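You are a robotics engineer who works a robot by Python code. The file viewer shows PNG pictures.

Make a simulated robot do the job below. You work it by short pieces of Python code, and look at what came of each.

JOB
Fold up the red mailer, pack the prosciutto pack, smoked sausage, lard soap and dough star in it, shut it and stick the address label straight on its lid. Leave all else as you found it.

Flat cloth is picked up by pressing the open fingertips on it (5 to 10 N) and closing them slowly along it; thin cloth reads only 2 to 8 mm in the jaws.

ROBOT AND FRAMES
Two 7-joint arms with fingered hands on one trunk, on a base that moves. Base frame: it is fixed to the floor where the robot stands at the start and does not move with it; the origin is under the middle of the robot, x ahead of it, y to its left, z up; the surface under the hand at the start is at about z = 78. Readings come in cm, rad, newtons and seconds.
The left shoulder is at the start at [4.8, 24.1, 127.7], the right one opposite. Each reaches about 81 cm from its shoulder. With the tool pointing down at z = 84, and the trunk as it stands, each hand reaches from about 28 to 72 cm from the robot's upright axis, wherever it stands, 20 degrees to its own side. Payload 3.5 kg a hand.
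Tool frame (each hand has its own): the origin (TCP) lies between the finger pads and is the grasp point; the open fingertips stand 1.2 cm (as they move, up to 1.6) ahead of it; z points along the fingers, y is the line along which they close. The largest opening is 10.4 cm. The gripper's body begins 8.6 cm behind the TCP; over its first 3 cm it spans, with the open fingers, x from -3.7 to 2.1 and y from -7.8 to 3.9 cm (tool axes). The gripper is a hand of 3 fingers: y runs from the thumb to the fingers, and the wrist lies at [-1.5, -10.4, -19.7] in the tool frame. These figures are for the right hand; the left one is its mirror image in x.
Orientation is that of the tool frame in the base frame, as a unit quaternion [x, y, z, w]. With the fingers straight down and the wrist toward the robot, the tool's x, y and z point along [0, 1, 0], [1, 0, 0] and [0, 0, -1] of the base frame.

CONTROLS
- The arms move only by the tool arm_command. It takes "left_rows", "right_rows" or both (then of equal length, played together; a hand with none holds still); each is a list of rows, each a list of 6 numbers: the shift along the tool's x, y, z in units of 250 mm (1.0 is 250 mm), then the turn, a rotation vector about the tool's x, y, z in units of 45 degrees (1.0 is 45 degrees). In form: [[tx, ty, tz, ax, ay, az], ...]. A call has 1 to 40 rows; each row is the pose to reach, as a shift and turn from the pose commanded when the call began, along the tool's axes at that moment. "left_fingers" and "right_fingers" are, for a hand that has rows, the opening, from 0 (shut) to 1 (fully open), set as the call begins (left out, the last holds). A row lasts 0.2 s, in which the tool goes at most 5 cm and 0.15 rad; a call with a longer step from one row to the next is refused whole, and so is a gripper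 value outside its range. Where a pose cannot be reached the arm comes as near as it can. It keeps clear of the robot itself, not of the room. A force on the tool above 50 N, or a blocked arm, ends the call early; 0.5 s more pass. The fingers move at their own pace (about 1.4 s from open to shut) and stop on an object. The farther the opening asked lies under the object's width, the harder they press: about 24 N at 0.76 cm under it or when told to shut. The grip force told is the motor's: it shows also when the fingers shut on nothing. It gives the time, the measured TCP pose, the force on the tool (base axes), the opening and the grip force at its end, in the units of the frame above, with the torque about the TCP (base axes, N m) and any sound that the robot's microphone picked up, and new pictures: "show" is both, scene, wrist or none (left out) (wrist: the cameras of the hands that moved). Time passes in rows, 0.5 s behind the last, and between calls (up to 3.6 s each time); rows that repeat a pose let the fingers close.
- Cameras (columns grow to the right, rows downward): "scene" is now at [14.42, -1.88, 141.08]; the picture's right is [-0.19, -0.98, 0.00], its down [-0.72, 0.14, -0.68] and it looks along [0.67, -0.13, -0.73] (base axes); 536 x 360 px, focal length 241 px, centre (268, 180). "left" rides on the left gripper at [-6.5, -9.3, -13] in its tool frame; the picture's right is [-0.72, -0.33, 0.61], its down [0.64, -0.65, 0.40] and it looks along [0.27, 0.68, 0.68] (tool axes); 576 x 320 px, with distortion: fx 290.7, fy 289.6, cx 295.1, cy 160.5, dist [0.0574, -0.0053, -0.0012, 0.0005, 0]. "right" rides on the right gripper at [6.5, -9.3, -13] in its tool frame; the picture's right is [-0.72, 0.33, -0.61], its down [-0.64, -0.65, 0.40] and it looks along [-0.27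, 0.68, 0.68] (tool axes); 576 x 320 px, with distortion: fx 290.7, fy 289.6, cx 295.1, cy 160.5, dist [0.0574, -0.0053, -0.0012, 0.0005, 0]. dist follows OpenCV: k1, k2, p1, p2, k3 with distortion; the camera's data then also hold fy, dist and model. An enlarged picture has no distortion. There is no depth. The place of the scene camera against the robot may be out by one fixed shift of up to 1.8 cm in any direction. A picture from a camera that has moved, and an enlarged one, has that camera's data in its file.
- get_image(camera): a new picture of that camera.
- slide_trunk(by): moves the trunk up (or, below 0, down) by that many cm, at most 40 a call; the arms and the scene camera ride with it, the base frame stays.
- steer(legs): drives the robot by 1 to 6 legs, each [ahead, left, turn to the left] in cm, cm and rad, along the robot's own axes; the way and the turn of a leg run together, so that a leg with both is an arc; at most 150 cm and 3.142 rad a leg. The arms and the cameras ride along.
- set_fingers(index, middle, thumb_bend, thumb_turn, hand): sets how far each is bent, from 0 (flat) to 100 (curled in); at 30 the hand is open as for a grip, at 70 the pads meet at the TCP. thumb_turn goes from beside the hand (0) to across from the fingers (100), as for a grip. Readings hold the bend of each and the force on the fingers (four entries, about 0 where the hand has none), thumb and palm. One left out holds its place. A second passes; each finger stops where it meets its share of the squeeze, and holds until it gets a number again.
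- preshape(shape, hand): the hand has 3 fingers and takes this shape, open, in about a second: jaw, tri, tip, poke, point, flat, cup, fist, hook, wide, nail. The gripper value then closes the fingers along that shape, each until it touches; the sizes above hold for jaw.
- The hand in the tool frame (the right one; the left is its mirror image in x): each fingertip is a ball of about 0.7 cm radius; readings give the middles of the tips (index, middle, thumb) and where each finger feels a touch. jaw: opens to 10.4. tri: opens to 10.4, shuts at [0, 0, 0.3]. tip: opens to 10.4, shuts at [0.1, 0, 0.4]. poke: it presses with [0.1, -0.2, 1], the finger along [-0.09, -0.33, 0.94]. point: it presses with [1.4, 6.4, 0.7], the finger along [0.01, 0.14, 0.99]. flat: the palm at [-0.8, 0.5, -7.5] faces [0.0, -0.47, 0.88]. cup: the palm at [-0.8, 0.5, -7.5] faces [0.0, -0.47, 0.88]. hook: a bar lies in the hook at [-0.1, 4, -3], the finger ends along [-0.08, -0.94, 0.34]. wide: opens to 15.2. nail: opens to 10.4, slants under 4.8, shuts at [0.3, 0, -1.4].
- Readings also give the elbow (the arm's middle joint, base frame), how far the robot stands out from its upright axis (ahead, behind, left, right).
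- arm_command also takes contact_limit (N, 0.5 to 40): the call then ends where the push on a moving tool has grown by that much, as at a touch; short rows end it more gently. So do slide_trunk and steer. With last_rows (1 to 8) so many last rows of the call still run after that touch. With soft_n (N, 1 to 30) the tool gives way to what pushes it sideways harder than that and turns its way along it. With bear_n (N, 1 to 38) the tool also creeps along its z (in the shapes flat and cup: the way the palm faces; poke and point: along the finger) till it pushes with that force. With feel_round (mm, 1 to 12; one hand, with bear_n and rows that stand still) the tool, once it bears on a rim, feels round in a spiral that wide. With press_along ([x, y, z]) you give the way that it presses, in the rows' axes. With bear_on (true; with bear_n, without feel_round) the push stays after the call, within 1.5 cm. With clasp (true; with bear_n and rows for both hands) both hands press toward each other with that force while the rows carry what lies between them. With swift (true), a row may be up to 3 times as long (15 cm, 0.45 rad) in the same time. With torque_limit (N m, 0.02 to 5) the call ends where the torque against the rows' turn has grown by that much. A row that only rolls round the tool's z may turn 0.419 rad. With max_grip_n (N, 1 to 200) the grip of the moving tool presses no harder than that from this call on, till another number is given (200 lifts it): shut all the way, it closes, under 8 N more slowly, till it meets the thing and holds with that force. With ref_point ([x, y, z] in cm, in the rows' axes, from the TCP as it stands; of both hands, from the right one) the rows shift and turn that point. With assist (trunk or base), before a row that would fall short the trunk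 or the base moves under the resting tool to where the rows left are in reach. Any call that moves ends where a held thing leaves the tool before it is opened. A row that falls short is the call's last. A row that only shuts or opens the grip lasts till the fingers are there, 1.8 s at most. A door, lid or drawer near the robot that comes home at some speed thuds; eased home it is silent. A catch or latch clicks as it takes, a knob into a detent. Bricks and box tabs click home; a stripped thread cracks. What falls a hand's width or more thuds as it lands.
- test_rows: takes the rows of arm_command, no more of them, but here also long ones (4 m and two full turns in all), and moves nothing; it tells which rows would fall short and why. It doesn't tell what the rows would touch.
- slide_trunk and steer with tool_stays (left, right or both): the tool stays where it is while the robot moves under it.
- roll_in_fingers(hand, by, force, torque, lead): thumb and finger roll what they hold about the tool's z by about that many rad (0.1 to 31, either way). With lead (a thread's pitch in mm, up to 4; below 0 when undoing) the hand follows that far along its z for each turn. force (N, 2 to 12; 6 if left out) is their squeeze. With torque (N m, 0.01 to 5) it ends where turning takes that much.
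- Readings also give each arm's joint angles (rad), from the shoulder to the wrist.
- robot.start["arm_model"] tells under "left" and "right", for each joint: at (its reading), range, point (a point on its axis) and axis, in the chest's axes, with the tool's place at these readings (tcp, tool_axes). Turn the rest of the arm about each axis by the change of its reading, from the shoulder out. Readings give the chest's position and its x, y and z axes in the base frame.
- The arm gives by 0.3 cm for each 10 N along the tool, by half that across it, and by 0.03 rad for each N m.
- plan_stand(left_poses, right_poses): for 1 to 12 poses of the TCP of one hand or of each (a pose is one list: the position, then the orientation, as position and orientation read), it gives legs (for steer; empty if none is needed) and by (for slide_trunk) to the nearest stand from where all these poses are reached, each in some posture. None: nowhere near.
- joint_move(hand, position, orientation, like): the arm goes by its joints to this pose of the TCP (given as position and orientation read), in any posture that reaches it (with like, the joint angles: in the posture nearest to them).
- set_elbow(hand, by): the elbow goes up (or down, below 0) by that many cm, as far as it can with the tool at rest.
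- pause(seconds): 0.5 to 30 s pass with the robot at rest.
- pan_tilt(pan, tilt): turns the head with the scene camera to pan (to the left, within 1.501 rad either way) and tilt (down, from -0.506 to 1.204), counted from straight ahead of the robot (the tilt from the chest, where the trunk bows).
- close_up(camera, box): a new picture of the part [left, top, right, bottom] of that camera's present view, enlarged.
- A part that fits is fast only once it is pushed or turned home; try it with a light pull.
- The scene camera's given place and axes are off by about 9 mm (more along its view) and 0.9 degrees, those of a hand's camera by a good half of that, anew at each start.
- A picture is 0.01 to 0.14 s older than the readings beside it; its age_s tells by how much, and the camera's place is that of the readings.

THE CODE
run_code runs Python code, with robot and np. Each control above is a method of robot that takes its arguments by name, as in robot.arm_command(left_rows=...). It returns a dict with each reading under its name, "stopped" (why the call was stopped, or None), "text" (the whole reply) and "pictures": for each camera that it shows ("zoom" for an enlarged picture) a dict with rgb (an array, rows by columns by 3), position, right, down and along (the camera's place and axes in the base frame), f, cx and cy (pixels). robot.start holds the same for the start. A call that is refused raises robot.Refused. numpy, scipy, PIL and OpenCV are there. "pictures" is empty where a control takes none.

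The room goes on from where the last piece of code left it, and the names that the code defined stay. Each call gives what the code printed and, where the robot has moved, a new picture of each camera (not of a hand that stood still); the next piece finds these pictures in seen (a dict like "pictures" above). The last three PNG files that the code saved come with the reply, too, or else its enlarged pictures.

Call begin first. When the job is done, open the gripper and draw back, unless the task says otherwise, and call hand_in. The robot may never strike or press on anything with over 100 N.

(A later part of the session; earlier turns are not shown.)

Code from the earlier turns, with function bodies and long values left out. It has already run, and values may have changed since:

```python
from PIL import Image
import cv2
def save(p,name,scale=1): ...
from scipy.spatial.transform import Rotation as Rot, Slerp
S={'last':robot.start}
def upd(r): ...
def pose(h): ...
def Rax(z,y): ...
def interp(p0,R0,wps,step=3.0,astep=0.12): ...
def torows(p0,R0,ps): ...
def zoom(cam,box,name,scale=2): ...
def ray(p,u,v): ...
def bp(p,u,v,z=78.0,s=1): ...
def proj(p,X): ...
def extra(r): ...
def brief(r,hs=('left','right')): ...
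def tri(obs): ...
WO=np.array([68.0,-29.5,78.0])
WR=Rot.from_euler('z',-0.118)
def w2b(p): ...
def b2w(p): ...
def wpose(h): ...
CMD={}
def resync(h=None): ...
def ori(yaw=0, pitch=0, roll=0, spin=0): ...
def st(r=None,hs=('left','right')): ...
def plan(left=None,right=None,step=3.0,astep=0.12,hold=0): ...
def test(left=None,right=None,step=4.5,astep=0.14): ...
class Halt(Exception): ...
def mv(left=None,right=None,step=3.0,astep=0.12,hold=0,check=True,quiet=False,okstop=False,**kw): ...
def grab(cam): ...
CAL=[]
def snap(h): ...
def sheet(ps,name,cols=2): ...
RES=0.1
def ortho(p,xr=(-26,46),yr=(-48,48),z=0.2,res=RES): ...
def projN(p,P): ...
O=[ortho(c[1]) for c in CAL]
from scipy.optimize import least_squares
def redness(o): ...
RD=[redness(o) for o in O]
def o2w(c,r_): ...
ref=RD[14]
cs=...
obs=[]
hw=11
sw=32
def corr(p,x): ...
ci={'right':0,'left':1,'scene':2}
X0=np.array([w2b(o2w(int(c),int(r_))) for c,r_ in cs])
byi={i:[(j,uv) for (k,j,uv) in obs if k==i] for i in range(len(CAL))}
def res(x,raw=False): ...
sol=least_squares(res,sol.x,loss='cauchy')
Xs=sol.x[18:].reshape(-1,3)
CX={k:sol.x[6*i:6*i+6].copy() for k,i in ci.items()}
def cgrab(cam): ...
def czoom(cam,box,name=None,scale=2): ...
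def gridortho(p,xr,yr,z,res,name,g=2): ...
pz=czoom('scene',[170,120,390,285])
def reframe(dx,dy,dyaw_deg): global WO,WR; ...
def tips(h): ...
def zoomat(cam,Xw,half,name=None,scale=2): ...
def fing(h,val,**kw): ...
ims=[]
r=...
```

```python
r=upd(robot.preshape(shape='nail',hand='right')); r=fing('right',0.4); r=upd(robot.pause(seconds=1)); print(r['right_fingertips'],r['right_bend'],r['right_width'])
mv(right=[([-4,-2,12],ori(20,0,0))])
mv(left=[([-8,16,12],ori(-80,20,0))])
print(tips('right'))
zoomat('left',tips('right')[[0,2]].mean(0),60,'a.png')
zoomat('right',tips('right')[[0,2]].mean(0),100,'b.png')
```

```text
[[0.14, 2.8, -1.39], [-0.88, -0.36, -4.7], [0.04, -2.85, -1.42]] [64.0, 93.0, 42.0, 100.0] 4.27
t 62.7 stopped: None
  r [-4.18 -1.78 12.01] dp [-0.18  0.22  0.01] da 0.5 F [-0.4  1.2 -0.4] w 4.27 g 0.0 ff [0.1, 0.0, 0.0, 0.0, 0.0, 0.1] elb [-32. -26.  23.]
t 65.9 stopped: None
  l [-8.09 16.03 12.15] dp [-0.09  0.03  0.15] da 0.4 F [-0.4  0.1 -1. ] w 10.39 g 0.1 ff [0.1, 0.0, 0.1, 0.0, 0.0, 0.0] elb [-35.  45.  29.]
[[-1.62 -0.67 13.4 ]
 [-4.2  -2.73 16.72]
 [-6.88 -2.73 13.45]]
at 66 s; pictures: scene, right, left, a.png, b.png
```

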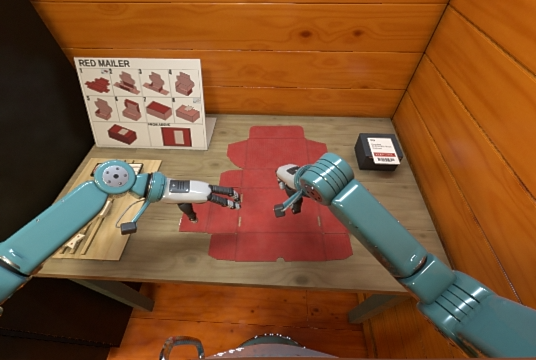

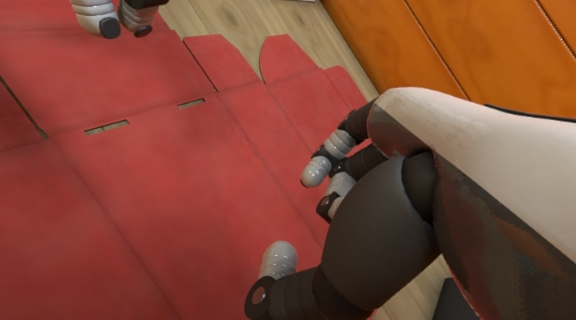

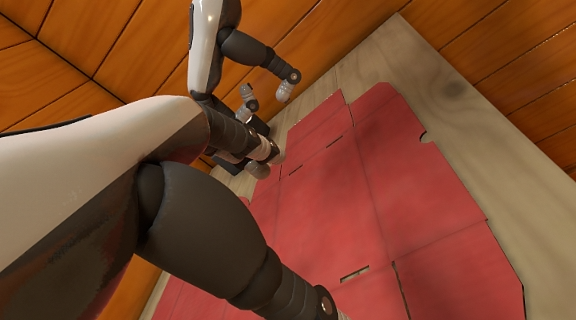

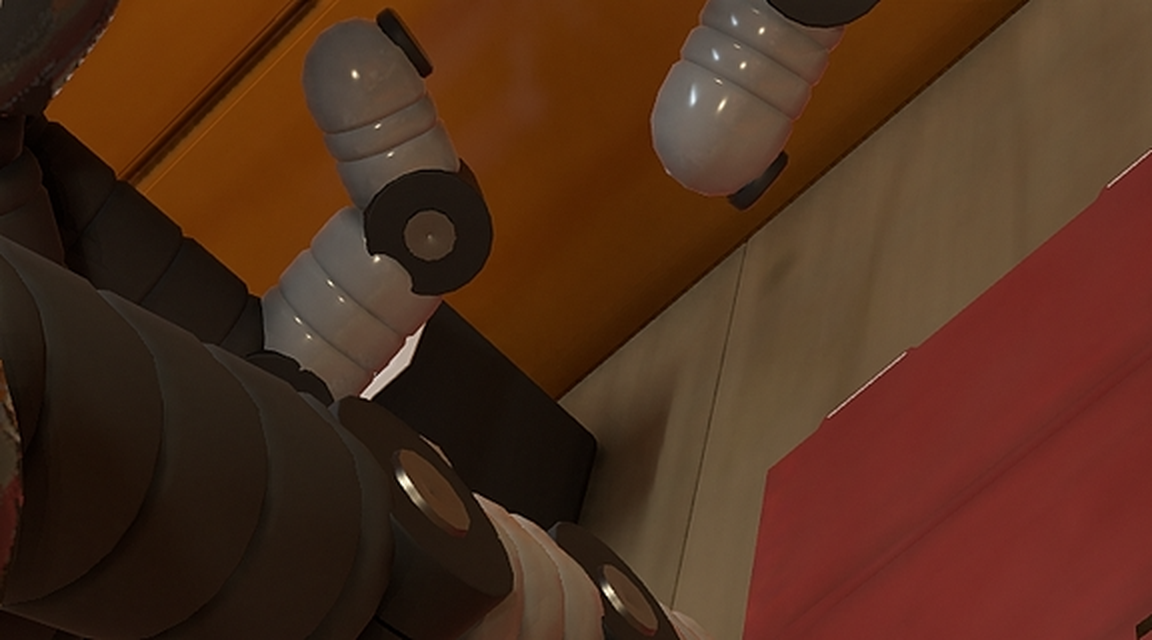

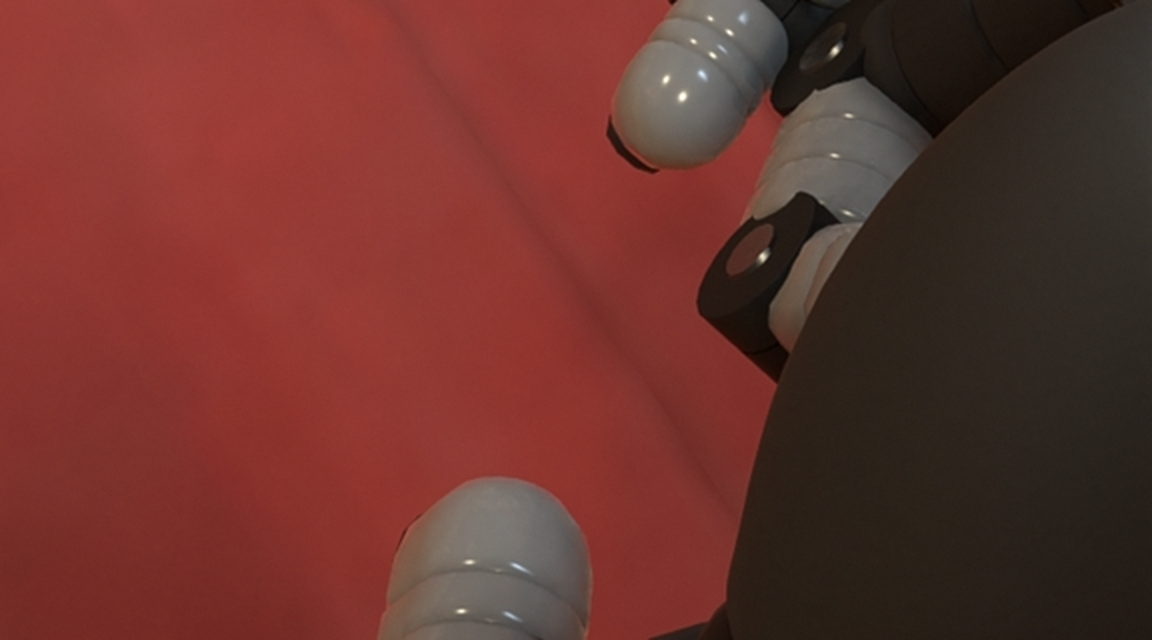

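```python
def tl(h,i): return np.array(S['last'][h+'_fingertips'][i],float)
def at(X,R,loc): return (np.array(X,float)-R.apply(loc),R)
def shape(h,s,val=None):
    r=upd(robot.preshape(shape=s,hand=h))
    if val is not None: r=fing(h,val); r=upd(robot.pause(seconds=0.8))
    return r
def FW(h): return WR.inv().apply(S['last'][h+'_force'])
resync()
Rt=ori(0,8)
mv(right=[at([-17.8,-6,6],Rt,tl('right',2))])
shape('left','poke'); print(tl('left',0))
RLh=ori(-60,0)
mv(left=[at([3,6,4],RLh,tl('left',0))])
mv(left=[at([3,6,1.6],RLh,tl('left',0))],quiet=True)
mv(left=[at([3,6,0],RLh,tl('left',0))],step=0.2,contact_limit=2.5,okstop=True); print(tips('left'))
mv(right=[at([-17.8,-6,1.6],Rt,tl('right',2))],quiet=True)
mv(right=[at([-17.8,-6,0],Rt,tl('right',2))],step=0.2,contact_limit=2.5,okstop=True); print(tips('right'))
print(S['last']['text'])
```

```text
t 67.3 stopped: None
  r [-14.93  -5.93   5.05] dp [-0.15  0.11  0.06] da 0.5 F [-0.6  0.  -0.7] w 4.27 g 0.2 ff [0.0, 0.1, 0.0, 0.0, 0.0, 0.1] elb [-46. -28.  20.]
[-0.07  1.28  0.58]
t 70.7 stopped: None
  l [2.48 7.37 4.44] dp [ 0.06  0.22 -0.14] da 0.6 F [ 0.3  0.2 -0.1] w 0.0 g 0.0 ff [0.1, 0.0, 0.1, 0.1, 0.0, 0.1] elb [-25.  32.  29.]
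t 72.8 stopped: stopped in row 4 (left hand): the force on the tool changed by as much as was asked; the commanded pose now lies on the row's line, as far along as the tool got
  l [2.34 7.1  1.62] dp [0. 0. 0.] da 0.0 F [ 0.2  0.3 -0.3] w 0.0 g 0.1 ff [0.0, 0.0, 0.0, 0.0, 0.1, 0.0] elb [-25.  31.  28.]
  >> stopped in row 4 (left hand): the force on the tool changed by as much as was asked; the commanded pose now lies on the row's line, as far along as the tool got
[[2.7  6.26 1.16]
 [3.   7.81 6.34]
 [1.16 1.88 4.65]]
t 75.6 stopped: stopped in row 7 (right hand): the force on the tool changed by as much as was asked; the commanded pose now lies on the row's line, as far along as the tool got
  r [-14.73  -5.97  -0.33] dp [0. 0. 0.] da 0.0 F [ 1.  -1.1  1.8] w 4.2 g 0.0 ff [0.0, 0.0, 0.1, 0.1, 1.6, 0.1] elb [-47. -28.  20.]
  >> stopped in row 7 (right hand): the force on the tool changed by as much as was asked; the commanded pose now lies on the row's line, as far along as the tool got
[[-12.14  -5.84   1.42]
 [-15.72  -6.81   4.28]
 [-17.85  -5.78   0.79]]
t: 75.6
left_position: [69.26, -22.42, 79.66]
left_orientation: [0.98, 0.198, 0.003, -0.004]
left_force: [-0.7, -0.2, 0.2]
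left_wrist_torque: [-0.01, -0.04, -0.01]
left_width: 0.0
left_gripper_force: 0.0
left_shape: poke
left_bend: [66.0, 93.0, 0.0, 7.0]
left_finger forces: [0.0, 0.0, 0.0, 0.0, 0.0, 0.0]
left_fingertips: [[-0.13, 0.77, 0.5], [0.96, -0.31, -4.71], [-3.61, 4.02, -3.13]]
left_joint angles: [0.792, 0.194, -0.927, 1.004, 1.021, -0.846, -0.614]
left_elbow: [44.9, 4.24, 106.23]
right_position: [50.62, -33.24, 77.67]
right_orientation: [0.751, 0.657, 0.042, 0.053]
right_force: [0.9, -1.2, 1.8]
right_wrist_torque: [0.02, 0.04, -0.01]
right_width: 4.2
right_gripper_force: 0.0
right_shape: nail
right_bend: [64.0, 93.0, 42.0, 100.0]
right_finger forces: [0.0, 0.0, 0.1, 0.1, 1.6, 0.1]
right_fingertips: [[0.14, 2.8, -1.39], [-0.88, -0.36, -4.7], [0.15, -2.95, -1.53]]
right_touch: [-, -, [-0.36, -3.09, -0.71]]
right_joint angles: [-0.028, 0.288, -0.801, 1.869, -0.518, -1.105, 1.002]
right_elbow: [16.06, -50.74, 98.39]
right joints allow a turn about the tool's z of: [0.524, -5.061]
trunk travel left (down, up): [-37.3, 38.1]
robot x, y, heading: [16.02, -20.69, -0.115]
stands out: [57.0, 24.0, 35.4, 37.4]
chest position: [18.82, -20.55, 127.8]
chest axes: [[0.9903, -0.1161, -0.0764], [0.1165, 0.9932, 0.0], [0.0759, -0.0089, 0.9971]]
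head pan, tilt: [-0.002, 0.899]
stops so far: 1
stopped in row 7 (right hand): the force on the tool changed by as much as was asked; the commanded pose now lies on the row's line, as far along as the tool got
at 76 s; pictures: scene, right, left
```

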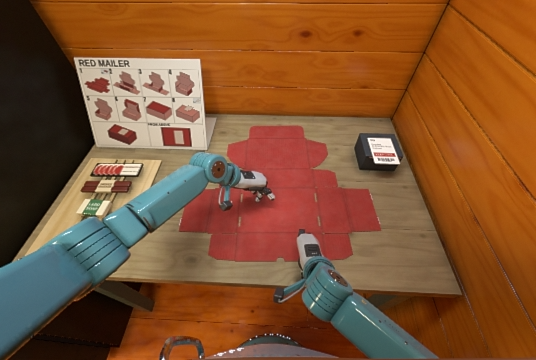

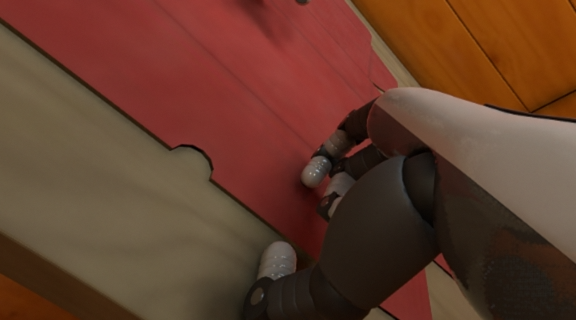

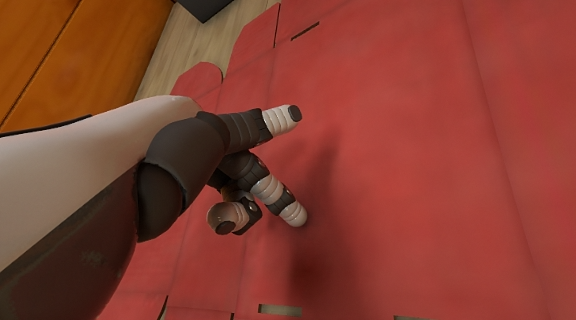

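```python
def bear(h,n,on=True,rows=4,**kw):
    return mv(**{h:[(None,None)]},hold=rows,check=False,bear_n=n,**({'bear_on':True} if on else {}),okstop=True,**kw)
def rel(h,d,R=None): return (CMD[h][0]+np.array(d,float),R)
r=bear('left',10,press_along=[0,0,1]); print(tips('left'),r['left_bend'])
for i in range(3):
    r=mv(right=[rel('right',[0.5,0,0])],step=0.25,check=False); print(tips('right')[2],r.get('right_touch'), FW('left'))
zoomat('right',tips('right')[2],60,'a.png')
```

```text
t 77.1 stopped: None
  l [2.64 6.97 1.38] dp [ 0.05 -0.03  0.22] da 0.6 F [ 3.2 -1.8  7.3] w 0.0 g 0.0 ff [7.5, 0.1, 0.0, 0.1, 0.1, 0.1] elb [-25.  30.  28.]
[[2.7  6.51 0.93]
 [3.28 7.73 6.09]
 [1.41 1.72 4.46]] [69.0, 93.0, 0.0, 8.0]
t 78.1 stopped: None
  r [-14.43  -6.03  -0.24] dp [-0.2  -0.06  0.09] da 0.1 F [-1.   0.4  3.1] w 4.24 g 0.1 ff [0.1, 0.0, 0.1, 0.0, 2.5, 0.1] elb [-46. -28.  20.]
[-17.48  -5.92   0.81] [None, None, [-0.25, -3.08, -0.74]] [ 1.22 -2.47  8.4 ]
t 79.0 stopped: None
  r [-13.9   -5.96  -0.2 ] dp [-0.17  0.    0.13] da 0.3 F [ 1.3  0.3 -0.1] w 4.33 g 0.1 ff [0.0, 0.0, 0.1, 0.0, 0.1, 0.0] elb [-46. -28.  20.]
[-16.95  -5.85   0.84] None [ 2.37 -3.63  9.9 ]
t 80.1 stopped: None
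  r [-13.47  -6.02  -0.26] dp [-0.24 -0.05  0.07] da 0.2 F [-3.1 -1.5  0.4] w 4.26 g 0.1 ff [0.0, 0.0, 0.0, 0.0, 3.2, 0.0] elb [-46. -28.  20.]
[-16.52  -5.9    0.79] [None, None, [-0.2, -2.45, -0.72]] [ 2.26 -1.13  8.3 ]
at 80 s; pictures: scene, right, left, a.png
```

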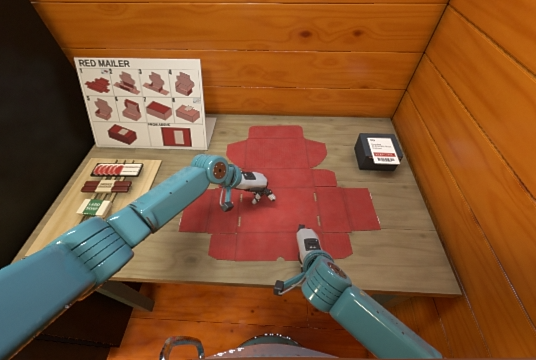

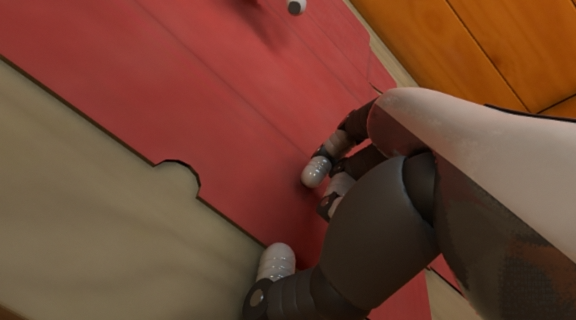

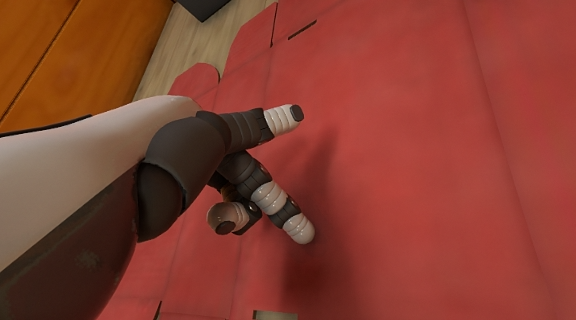

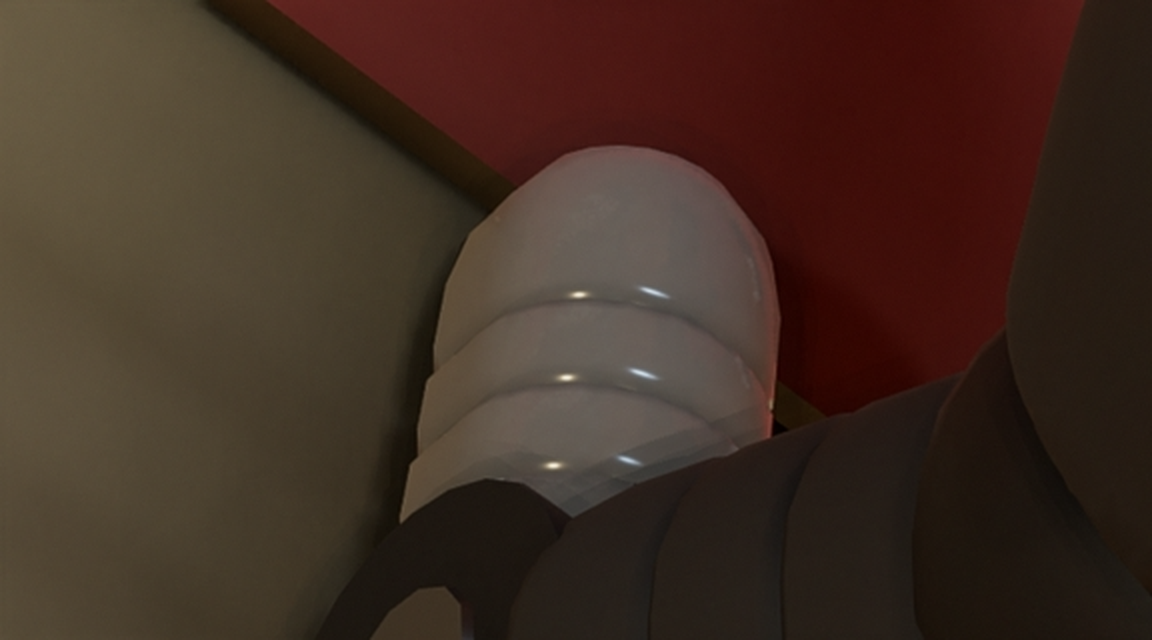

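```python
for d in ([0.05,0,0.4],[0.08,0,0.5],[0.15,0,0.6]):
    r=mv(right=[rel('right',d)],step=0.2,check=False); print(tips('right')[2],r.get('right_touch'), FW('left'))
zoomat('right',tips('right')[2],120,'a.png')
```

```text
t 81.2 stopped: None
  r [-13.33  -6.01   0.04] dp [-0.15 -0.05 -0.03] da 0.2 F [-3.8 -0.8 -1.1] w 4.25 g 0.0 ff [0.0, 0.1, 0.0, 0.0, 3.6, 0.0] elb [-45. -28.  20.]
[-16.38  -5.9    1.09] [None, None, [-0.19, -2.22, -0.64]] [1.64 0.61 9.2 ]
t 82.4 stopped: None
  r [-13.24  -6.     0.54] dp [-0.14 -0.03 -0.03] da 0.3 F [-0.1  0.4  0.8] w 4.26 g 0.0 ff [0.0, 0.0, 0.0, 0.0, 0.0, 0.0] elb [-45. -28.  20.]
[-16.3   -5.88   1.6 ] None [ 0.66 -1.23 10.9 ]
t 83.7 stopped: None
  r [-13.18  -6.07   1.17] dp [-0.24 -0.1   0.  ] da 0.3 F [ 1.1  0.1 -0.1] w 4.31 g 0.1 ff [0.0, 0.0, 0.0, 0.0, 0.0, 0.0] elb [-45. -28.  20.]
[-16.26  -5.91   2.24] None [-2.06 -0.46 10.2 ]
at 84 s; pictures: scene, right, a.png
```

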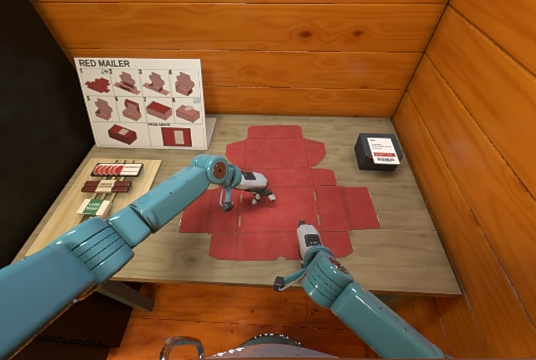

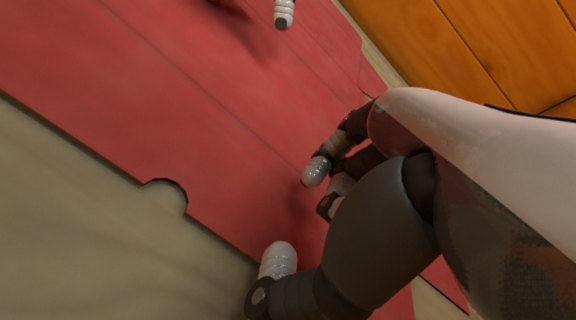

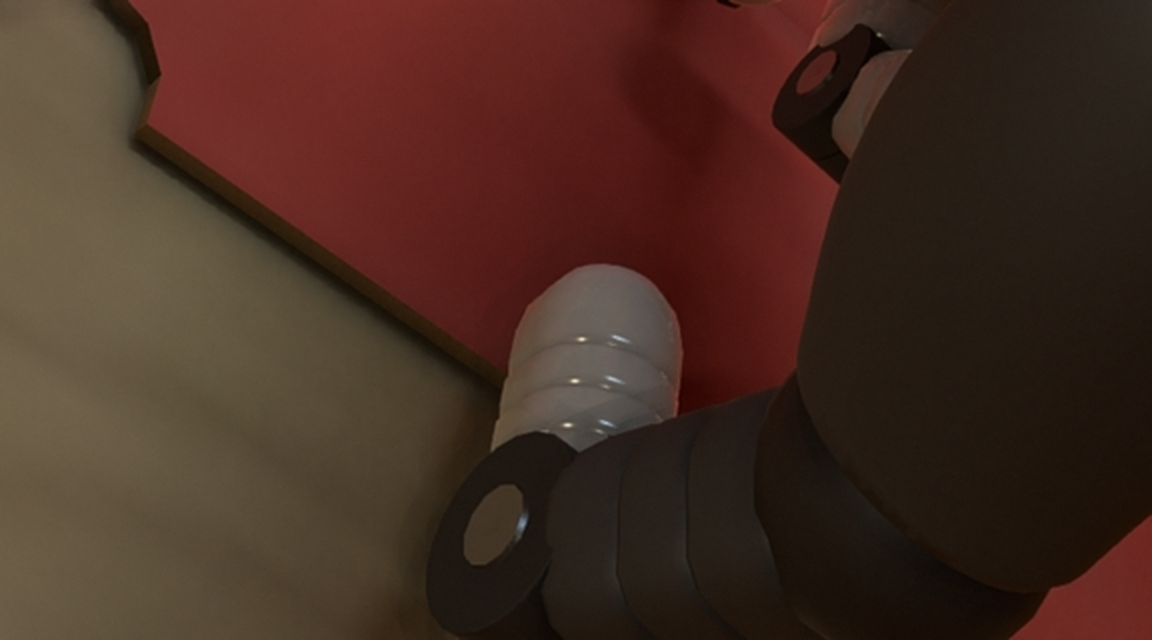

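```python
TH=0.25
PAN={'base':(None,None,None,[(-7.9,-12.25),(7.9,-12.25),(7.9,12.25),(-7.9,12.25)]),
'front':('base',(-7.9,0),(0,1),[(-7.9,-12.05),(-7.9,12.05),(-16,12.05),(-16,1.05),(-15.3,.75),(-15,0),(-15.3,-.75),(-16,-1.05),(-16,-12.05)]),
'back':('base',(7.9,0),(0,-1),[(7.9,-12.05),(7.9,12.05),(16,12.05),(16,-12.05)]),
'lid':('back',(16,0),(0,-1),[(16,-11.15),(16,11.15),(31.25,11.15),(31.25,-11.15)]),
'tuck':('lid',(31.25,0),(0,-1),[(31.25,-10.7),(31.25,10.7),(36.8,10.7),(38.1,10.1),(38.65,8.8),(38.65,-8.8),(38.1,-10.1),(36.8,-10.7)])}
for n,s in (('L',1),('R',-1)):
    PAN['earF'+n]=('front',(0,12.05*s),(s,0),[(-8.15,12.05*s),(-8.2,19.5*s),(-14.2,19.5*s),(-15.5,17*s),(-15.8,12.05*s)])
    PAN['earB'+n]=('back',(0,12.05*s),(s,0),[(8.15,12.05*s),(8.2,19.5*s),(14.2,19.5*s),(15.5,17*s),(15.8,12.05*s)])
    PAN['side'+n]=('base',(0,12.25*s),(s,0),[(-8,12.25*s),(8,12.25*s),(8,20.45*s),(-8,20.45*s)])
    PAN['spine'+n]=('side'+n,(0,20.45*s),(s,0),[(-7.6,20.45*s),(7.6,20.45*s),(7.6,21.1*s),(-7.6,21.1*s)])
    PAN['in'+n]=('spine'+n,(0,21.1*s),(s,0),[(-7.6,21.1*s),(7.6,21.1*s),(7.3,29.05*s),(-7.3,29.05*s)])
    PAN['dust'+n]=('lid',(0,11.15*s),(s,0),[(16.3,11.15*s),(16.9,13.3*s),(18.6,15.4*s),(22.6,18.4*s),(28.2,18.4*s),(30.6,11.15*s)])
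HZ=0.2
def fk(name,P,A):
    P=np.atleast_2d(np.array(P,float))
    while PAN[name][0] is not None:
        par,o,ax,_=PAN[name]; o=np.array([o[0],o[1],HZ]); 
        P=o+Rot.from_rotvec(np.array([ax[0],ax[1],0.])*np.radians(A.get(name,0))).apply(P-o); name=par
    if 'pose' in A:
        x,y,a=A['pose']; P=Rot.from_euler('z',a,degrees=True).apply(P)+[x,y,0]
    return P
def poly(name,A,z=TH): return fk(name,[(x,y,z) for x,y in PAN[name][3]],A)
SLOTS=[[(x0,y0*s,TH),(x1,y0*s,TH),(x1,y1*s,TH),(x0,y1*s,TH)] for s in (1,-1) for x0,x1 in ((2.55,5.8),(-5.8,-2.55)) for y0,y1 in ((11.4,11.9),)]
def overlay(p,A,name=None,scale=2,only=None,marks=()):
    im=cv2.resize(np.asarray(p['rgb']).astype(np.uint8),None,fx=scale,fy=scale,interpolation=cv2.INTER_CUBIC)
    Ls=[poly(n,A) for n in PAN if only is None or n in only]+[fk('base',s,A) for s in SLOTS]
    for Q in Ls:
        Q=np.concatenate([np.linspace(Q[i],Q[(i+1)%len(Q)],6) for i in range(len(Q))]); uv,ok=projN(p,w2b(Q))
        for i in range(len(Q)-1):
            if ok[i] and ok[i+1] and np.abs(uv[i:i+2]).max()<5000: cv2.line(im,tuple((uv[i]*scale*16-8).astype(int).tolist()),tuple((uv[i+1]*scale*16-8).astype(int).tolist()),(0,255,255),1,cv2.LINE_AA,4)
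    for m in marks:
        uv,ok=projN(p,w2b(m)); cv2.circle(im,tuple((uv[0]*scale).astype(int).tolist()),3,(255,255,0),-1)
    if name: Image.fromarray(im).save(name)
    return im
def wbp(p,u,v,z=TH,s=2): return b2w(bp(p,u,v,78+z,s))
def fitpts(obs,A,keys):
    # obs: (pic, panel, flat xy, u, v) with u,v in 2x pictures
    def un(x):
        B=dict(A); i=0
        for k in keys:
            if k=='pose': B[k]=tuple(x[i:i+3]); i+=3
            else: B[k]=x[i]; i+=1
        return B
    x0=np.concatenate([np.array(A.get(k,(0,0,0))) if k=='pose' else [A.get(k,0)] for k in keys]).astype(float)
    f=lambda x:np.concatenate([projN(p,w2b(fk(n,[(q[0],q[1],TH)],un(x))))[0][0]*2-[u,v] for p,n,q,u,v in obs])
    s=least_squares(f,x0); B=un(s.x); print({k:np.round(B[k],2).tolist() for k in keys},'res',np.round(f(s.x),1)); return B
def edgefit(p,A,keys,panels,rng=(14,8,4),verbose=True):
    # fits the model's outline to red/not-red edges
    rd=cv2.GaussianBlur(redness(np.asarray(p['rgb'])),(0,0),0.8); g=np.asarray(p['rgb']).astype(np.float32)
    wood=((g[...,0]-g[...,2])/(g[...,0]+g[...,2]+5)>0.12)&(g.sum(2)>150)
    smp=[]
    for n in panels:
        Q=np.array(PAN[n][3],float)
        for i in range(len(Q)):
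            a,b=Q[i],Q[(i+1)%len(Q)]; L=np.linalg.norm(b-a)
            for t in np.arange(0.5,L-0.3,0.7): smp.append((n,a+(b-a)*t/L,(b-a)/L))
    def un(x):
        B=dict(A); i=0
        for k in keys:
            if k=='pose': B[k]=tuple(x[i:i+3]); i+=3
            else: B[k]=x[i]; i+=1
        return B
    def pr(B,off=0):
        o=[]
        for n in panels:
            q=np.array([np.r_[s[1]+off*s[2],TH*0.7] for s in smp if s[0]==n]); o.append(projN(p,w2b(fk(n,q,B)))[0])
        return np.concatenate(o)
    x=np.concatenate([np.array(A.get(k,(0,0,0))) if k=='pose' else [A.get(k,0)] for k in keys]).astype(float)
    for R_ in rng:
        uv=pr(un(x)); t=pr(un(x),0.1)-uv; t/=np.linalg.norm(t,axis=1)[:,None]+1e-9; nn=np.c_[-t[:,1],t[:,0]]
        ds=np.arange(-R_,R_+.1,0.5); P=uv[:,None]+nn[:,None]*ds[None,:,None]-0.5
        v=cv2.remap(rd,P[...,0].astype(np.float32),P[...,1].astype(np.float32),cv2.INTER_LINEAR,borderMode=cv2.BORDER_REPLICATE)
        gr=np.abs(v[:,4:]-v[:,:-4]); k=gr.argmax(1); d=ds[2:-2][k]; tgt=uv+nn*d[:,None]
        sg=np.sign((v[:,4:]-v[:,:-4])[np.arange(len(k)),k]); out=(tgt-nn*sg[:,None]*3).astype(int)
        H,Wd=rd.shape; ins=(out[:,0]>=0)&(out[:,0]<Wd)&(out[:,1]>=0)&(out[:,1]<H)
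        good=(gr.max(1)>0.3)&ins; good[ins]&=wood[out[ins,1],out[ins,0]]
        f=lambda x:(((pr(un(x))-tgt)*nn).sum(1))[good]
        x=least_squares(f,x,loss='cauchy',f_scale=max(0.7,R_/6)).x
    B=un(x)
    if verbose: print({k:np.round(B[k],2).tolist() for k in keys},'n',good.sum(),'med',np.round(np.median(np.abs(f(x))),2))
    return B
pz=czoom('scene',[170,120,390,285])
A=edgefit(pz,{'pose':(0,0,2)},['pose'],list(PAN))
_=overlay(pz,A,'a.png')
```

```text
{'pose': [0.28, 0.03, 1.18]} n 277 med 0.44
at 84 s; pictures: a.png
```

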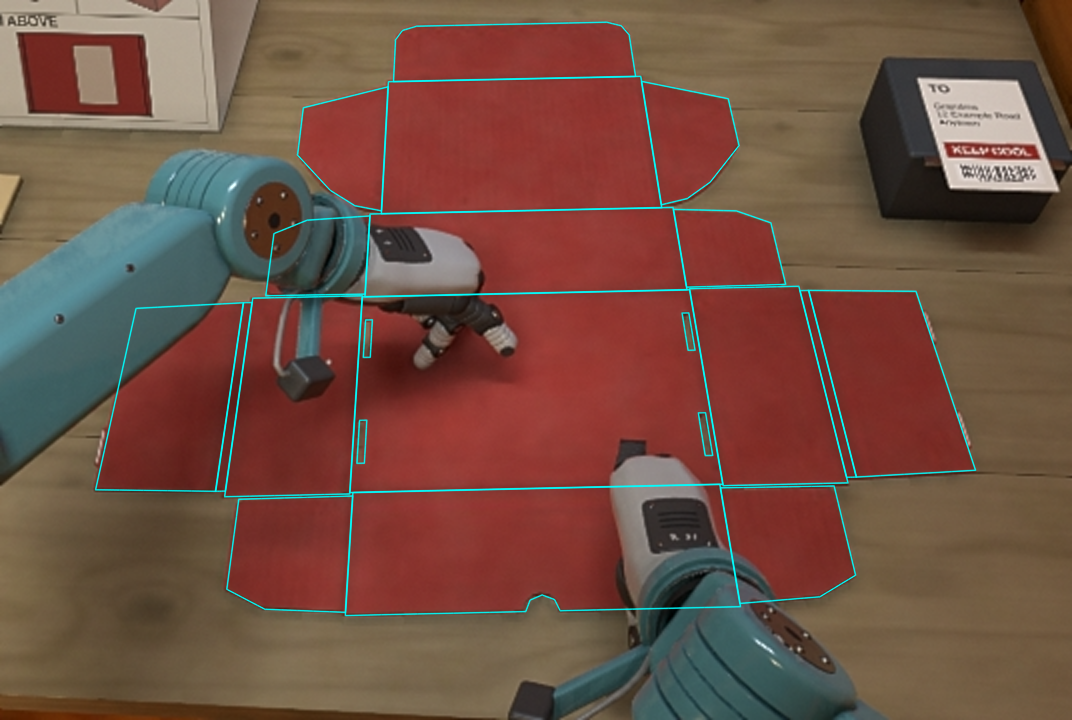

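```python
def newframe(A):
    x,y,a=A['pose']; reframe(x,y,a); A=dict(A); A['pose']=(0,0,0); return A
A=newframe(A)
resync('left')
mv(left=[rel('left',[0,0,4])],right=[rel('right',[-2,0,2])],quiet=True)
shape('left','jaw',1.0)
RLj=ori(-75,1)
mv(left=[([2,8.5,2.0],RLj)]); 
r=bear('left',14,rows=8); print(tips('left'))
r=upd(robot.set_fingers(index=95,hand='right')); print(r['right_fingertips'],r['right_bend'],r['right_shape'])
Rt=ori(0,-6)
mv(right=[at([-18,-5,1.8],Rt,tl('right',2))])
r=mv(right=[rel('right',[0,0,-1.5])],step=0.2,contact_limit=3,okstop=True); print(tips('right'),r.get('right_touch'),tl('right',2))
zoomat('right',tips('right')[2],80,'a.png')
```

```text
t 88.7 stopped: None
  l [1.9  8.7  1.43] dp [-0.1   0.2  -0.57] da 0.3 F [0.2 0.9 1.2] w 4.17 g 0.1 ff [0.0, 0.0, 0.1, 0.0, 0.0, 0.1] elb [-24.  30.  29.]
t 91.1 stopped: None
  l [2.04 8.57 1.18] dp [-0.07  0.08  0.42] da 1.5 F [-4.5  5.4 14.1] w 4.17 g 0.0 ff [0.0, 14.7, 0.1, 0.0, 0.1, 0.0] elb [-24.  31.  29.]
[[ 3.11  2.85  1.24]
 [ 4.59  3.12  1.04]
 [-0.44  3.62  4.77]]
[[0.37, -1.18, -4.88], [-0.88, -0.36, -4.7], [0.12, -2.9, -1.49]] [95.0, 93.0, 42.0, 100.0] fingers
t 94.5 stopped: None
  r [-15.43  -5.2    0.04] dp [-0.15 -0.08  0.02] da 0.3 F [ 0.8 -0.4 -0.8] w 2.28 g 0.1 ff [0.0, 0.1, 0.1, 0.1, 0.0, 0.1] elb [-44. -26.  20.]
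t 96.7 stopped: stopped in row 8 (right hand): the force on the tool changed by as much as was asked; the commanded pose now lies on the row's line, as far along as the tool got
  r [-15.18  -5.11  -0.95] dp [0. 0. 0.] da 0.0 F [-0.4  0.3 -0.4] w 2.28 g 0.0 ff [0.0, 0.0, 0.0, 0.0, 0.0, 0.0] elb [-44. -26.  20.]
  >> stopped in row 8 (right hand): the force on the tool changed by as much as was asked; the commanded pose now lies on the row's line, as far along as the tool got
[[-15.88  -4.74   4.02]
 [-15.08  -5.99   3.76]
 [-17.92  -5.     0.82]] None [ 0.12 -2.9  -1.49]
at 97 s; pictures: scene, right, left, a.png
```

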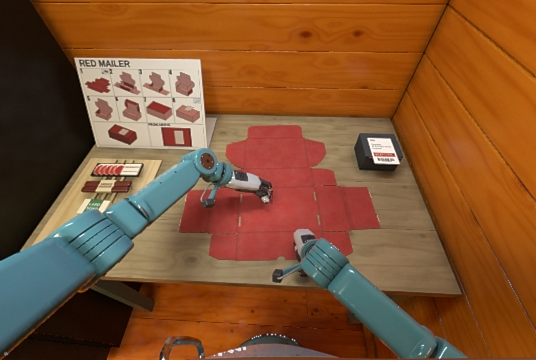

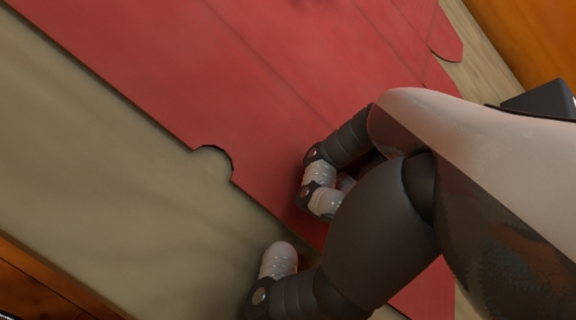

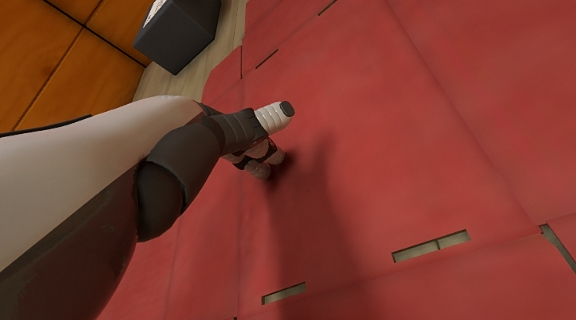

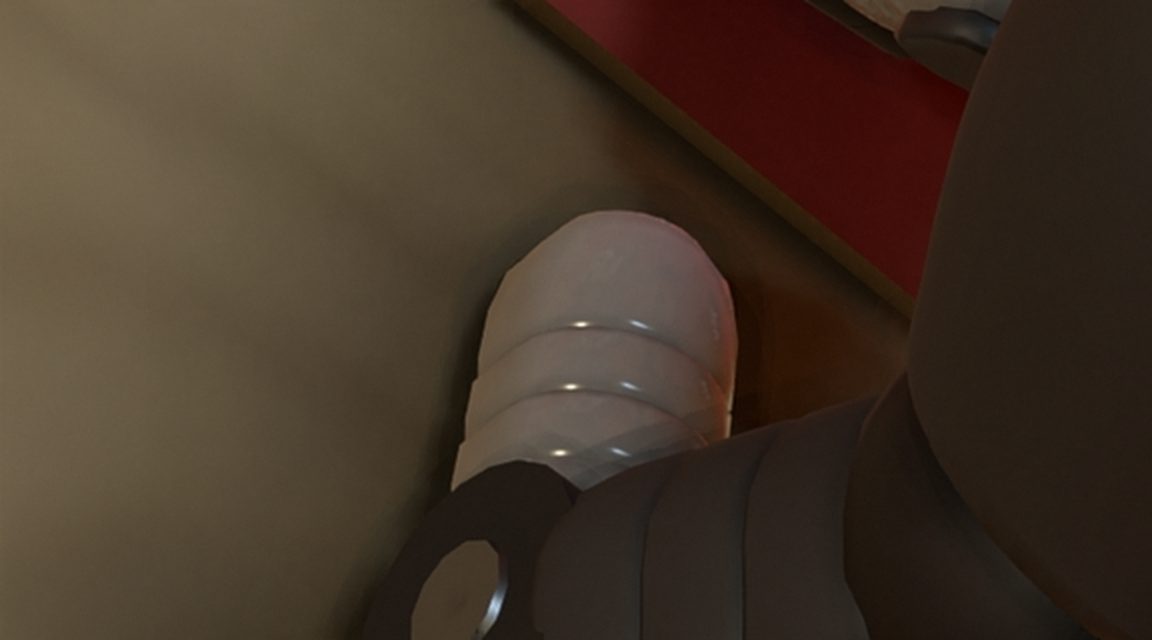

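```python
print(S['last']['left_bend'],S['last']['left_shape'],S['last']['left_fingertips'])
r=mv(right=[rel('right',[0,0,-0.2])],check=False); print(tips('right')[2],r.get('right_touch'))
for i in range(4):
    r=mv(right=[rel('right',[0.5,0,0])],step=0.25,check=False); print(tips('right')[2],r.get('right_touch'), FW('left'))
    if FW('right')[0]<-4: break
zoomat('right',tips('right')[2],80,'a.png')
```

```text
[30.0, 30.0, 0.0, 0.0] jaw [[-0.55, 5.99, 0.19], [1.12, 5.88, 0.43], [-3.48, 4.29, -3.21]]
t 99.6 stopped: None
  r [-15.39  -5.02  -0.97] dp [-0.21  0.09  0.18] da 0.0 F [-0.1 -0.4  5.8] w 2.24 g 2.6 ff [0.1, 0.0, 0.0, 0.1, 5.7, 0.1] elb [-44. -26.  20.]
[-18.06  -4.97   0.91] [None, None, [-0.21, -2.21, -0.83]]
t 100.6 stopped: None
  r [-14.78  -5.15  -0.9 ] dp [-0.09 -0.04  0.25] da 0.0 F [-1.4 -0.   2.6] w 2.28 g 1.5 ff [0.0, 0.0, 0.0, 0.0, 3.2, 0.1] elb [-44. -26.  20.]
[-17.46  -5.04   0.9 ] [None, None, [-0.2, -2.28, -0.72]] [-1.72  2.94 13.  ]
t 101.6 stopped: None
  r [-14.34  -5.12  -1.06] dp [-0.15 -0.01  0.09] da 0.4 F [-2.1  0.2  5.8] w 2.28 g 3.1 ff [0.1, 0.0, 0.1, 0.0, 6.3, 0.0] elb [-43. -26.  20.]
[-17.02  -5.     0.75] [None, None, [-0.2, -2.42, -0.69]] [-0.84  2.22 11.6 ]
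t 102.6 stopped: None
  r [-14.04  -5.09  -0.88] dp [-0.36  0.02  0.27] da 0.4 F [-2.7 -0.2  4.9] w 2.29 g 2.7 ff [0.0, 0.0, 0.0, 0.0, 5.0, 0.0] elb [-43. -25.  20.]
[-16.72  -4.97   0.93] [None, None, [-0.26, -2.34, -0.77]] [-2.86  3.32 12.7 ]
t 103.6 stopped: None
  r [-13.54  -5.06  -0.89] dp [-0.36  0.05  0.26] da 0.4 F [-8.3 -1.7  8.3] w 2.43 g 6.5 ff [0.1, 0.0, 0.0, 0.0, 13.4, 0.0] elb [-43. -25.  20.]
[-16.38  -4.99   0.85] [None, None, [-0.01, -2.5, -0.89]] [-0.54  2.26 13.4 ]
at 104 s; pictures: scene, right, a.png
```

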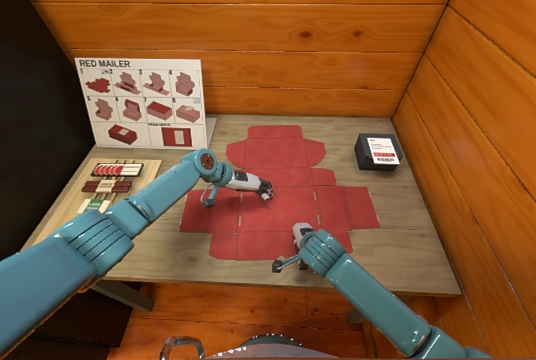

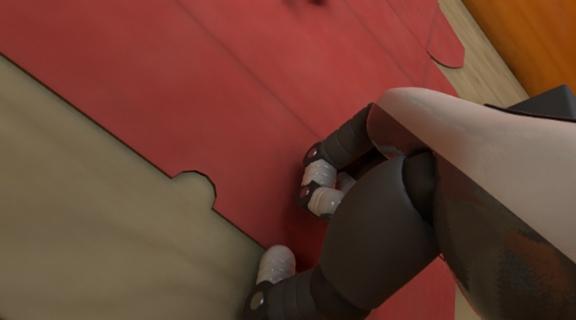

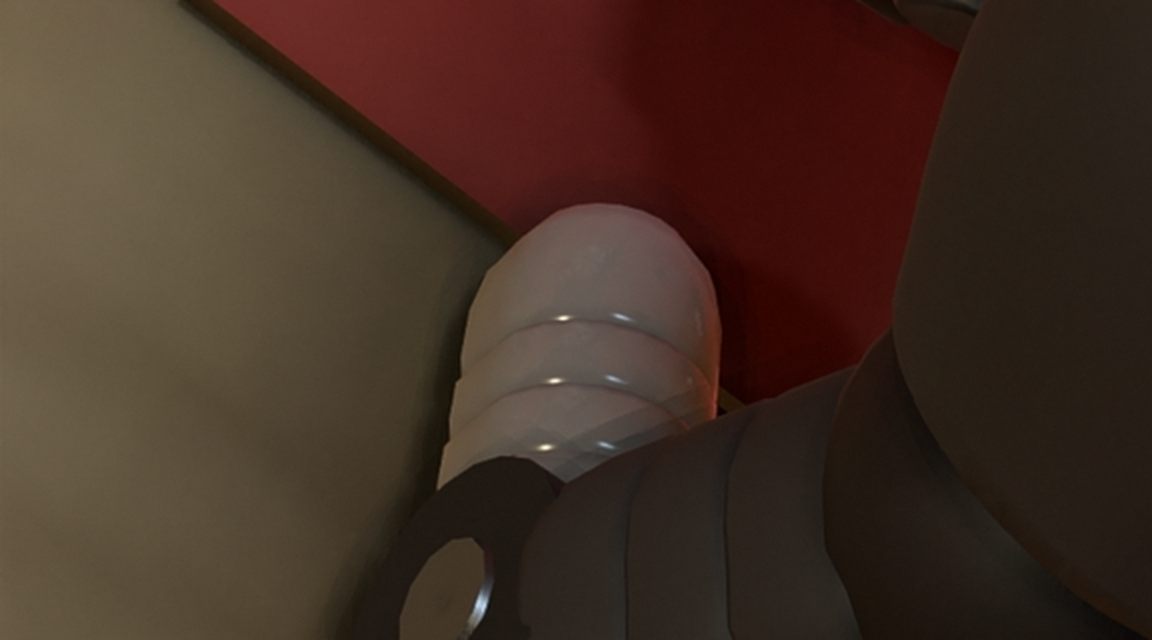

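```python
for d in ([0.0,0,0.5],[0.1,0,0.5],[0.2,0,0.6]):
    r=mv(right=[rel('right',d)],step=0.2,check=False); print(tips('right')[2],r.get('right_touch'), FW('left'))
zoomat('right',tips('right')[2],120,'a.png')
```

```text
t 107.0 stopped: None
  r [-13.6   -5.14  -0.77] dp [-0.42 -0.02 -0.12] da 0.2 F [-4.6  0.8  0. ] w 2.44 g 2.3 ff [0.0, 0.0, 0.1, 0.0, 4.6, 0.1] elb [-43. -25.  20.]
[-16.44  -5.1    0.84] [None, None, [-0.1, -2.45, -0.65]] [ 0.34  0.64 12.5 ]
t 108.2 stopped: None
  r [-13.47  -5.22  -0.31] dp [-0.39 -0.11 -0.16] da 0.2 F [-3.7 -0.8 -1.4] w 2.51 g 1.7 ff [0.0, 0.0, 0.0, 0.0, 4.8, 0.0] elb [-43. -25.  20.]
[-16.31  -5.19   1.3 ] [None, None, [-0.26, -2.51, -0.6]] [ 0.85  1.5  13.8 ]
t 109.6 stopped: None
  r [-13.29  -5.22   0.34] dp [-0.41 -0.11 -0.11] da 0.2 F [-5.7 -2.2 -1.8] w 2.51 g 3.4 ff [0.0, 0.0, 0.0, 0.1, 5.7, 0.0] elb [-42. -25.  20.]
[-16.28  -5.11   2.05] [None, None, [-0.22, -2.63, -0.63]] [ 2.16  0.53 12.7 ]
at 110 s; pictures: scene, right, a.png
```

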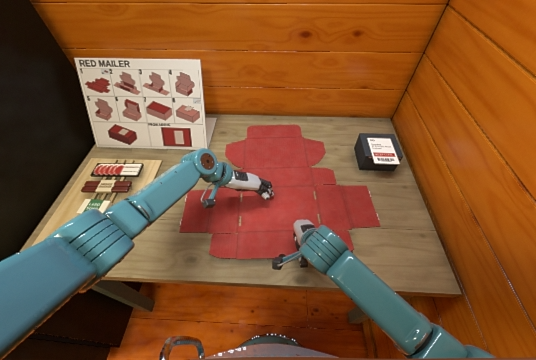

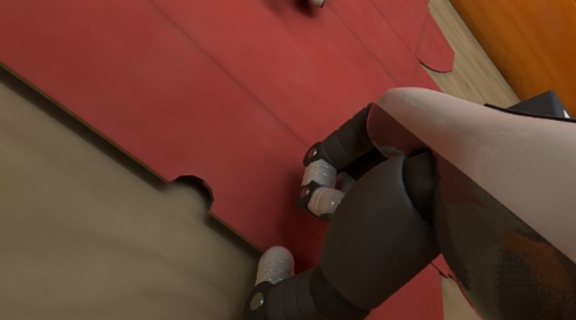

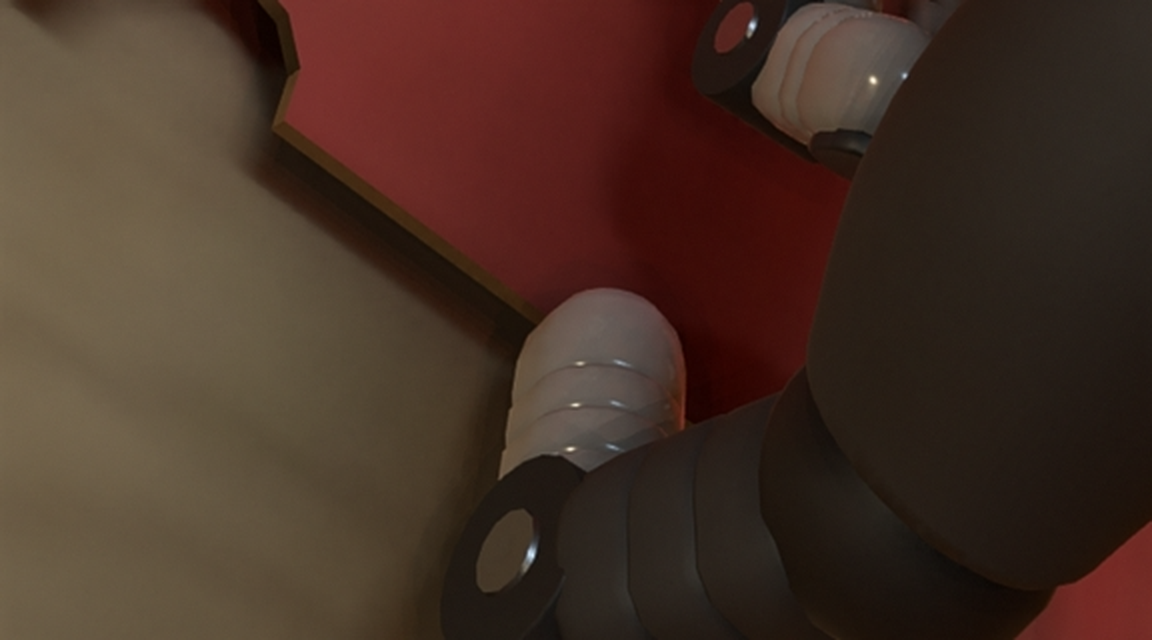

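```python
NAIL=np.array([-0.1,-2.25,-0.72])   # right thumb nail tip, tool frame
def npos(h,loc): p,R=wpose(h); return p+R.apply(loc)
print(npos('right',NAIL), CMD['right'][0]+CMD['right'][1].apply(NAIL))
def farc(th,r,y): t=np.radians(th); return np.array([-7.9-r*np.cos(t),y,HZ+r*np.sin(t)])
for th in (20,35,50):
    cur=np.degrees(np.arctan2(npos('right',NAIL)[2]-HZ,-7.9-npos('right',NAIL)[0]))
    r=mv(right=[at(farc(t,7.5,-5.1),ori(0,-6-0.4*(t-8)),NAIL) for t in np.linspace(cur,th,5)[1:]],step=0.6,hold=4); print(npos('right',NAIL),r.get('right_touch'))
pz=czoom('scene',[170,120,390,285])
A=edgefit(pz,A,['pose'],['lid','tuck','dustL','dustR','inR','inL','sideR','earBR'])
A['front']=50; _=overlay(pz,A,'a.png')
```

```text
[-15.46  -5.33   1.28] [-15.05  -5.22   1.39]
t 114.0 stopped: None
  r [-13.02  -5.06   1.67] dp [-0.14 -0.06  0.03] da 0.0 F [-0.1 -0.   0.3] w 2.32 g 0.0 ff [0.1, 0.0, 0.1, 0.1, 0.1, 0.0] elb [-41. -25.  20.]
[-15.09  -5.16   2.8 ] None
t 116.2 stopped: None
  r [-12.27  -5.09   3.16] dp [-0.17 -0.09 -0.  ] da 0.3 F [-0.9  0.2  0.8] w 2.32 g 0.1 ff [0.0, 0.0, 0.0, 0.0, 0.1, 0.0] elb [-37. -25.  21.]
[-14.21  -5.18   4.51] None
t 118.5 stopped: None
  r [-10.97  -5.     4.43] dp [-0.05 -0.    0.02] da 0.1 F [-0.6  1.2  0.3] w 2.32 g 0.0 ff [0.1, 0.0, 0.0, 0.1, 0.0, 0.0] elb [-34. -25.  23.]
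[-12.77  -5.1    5.96] None
{'pose': [0.3, -0.03, 0.52]} n 177 med 0.46
at 119 s; pictures: scene, right, left, a.png
```

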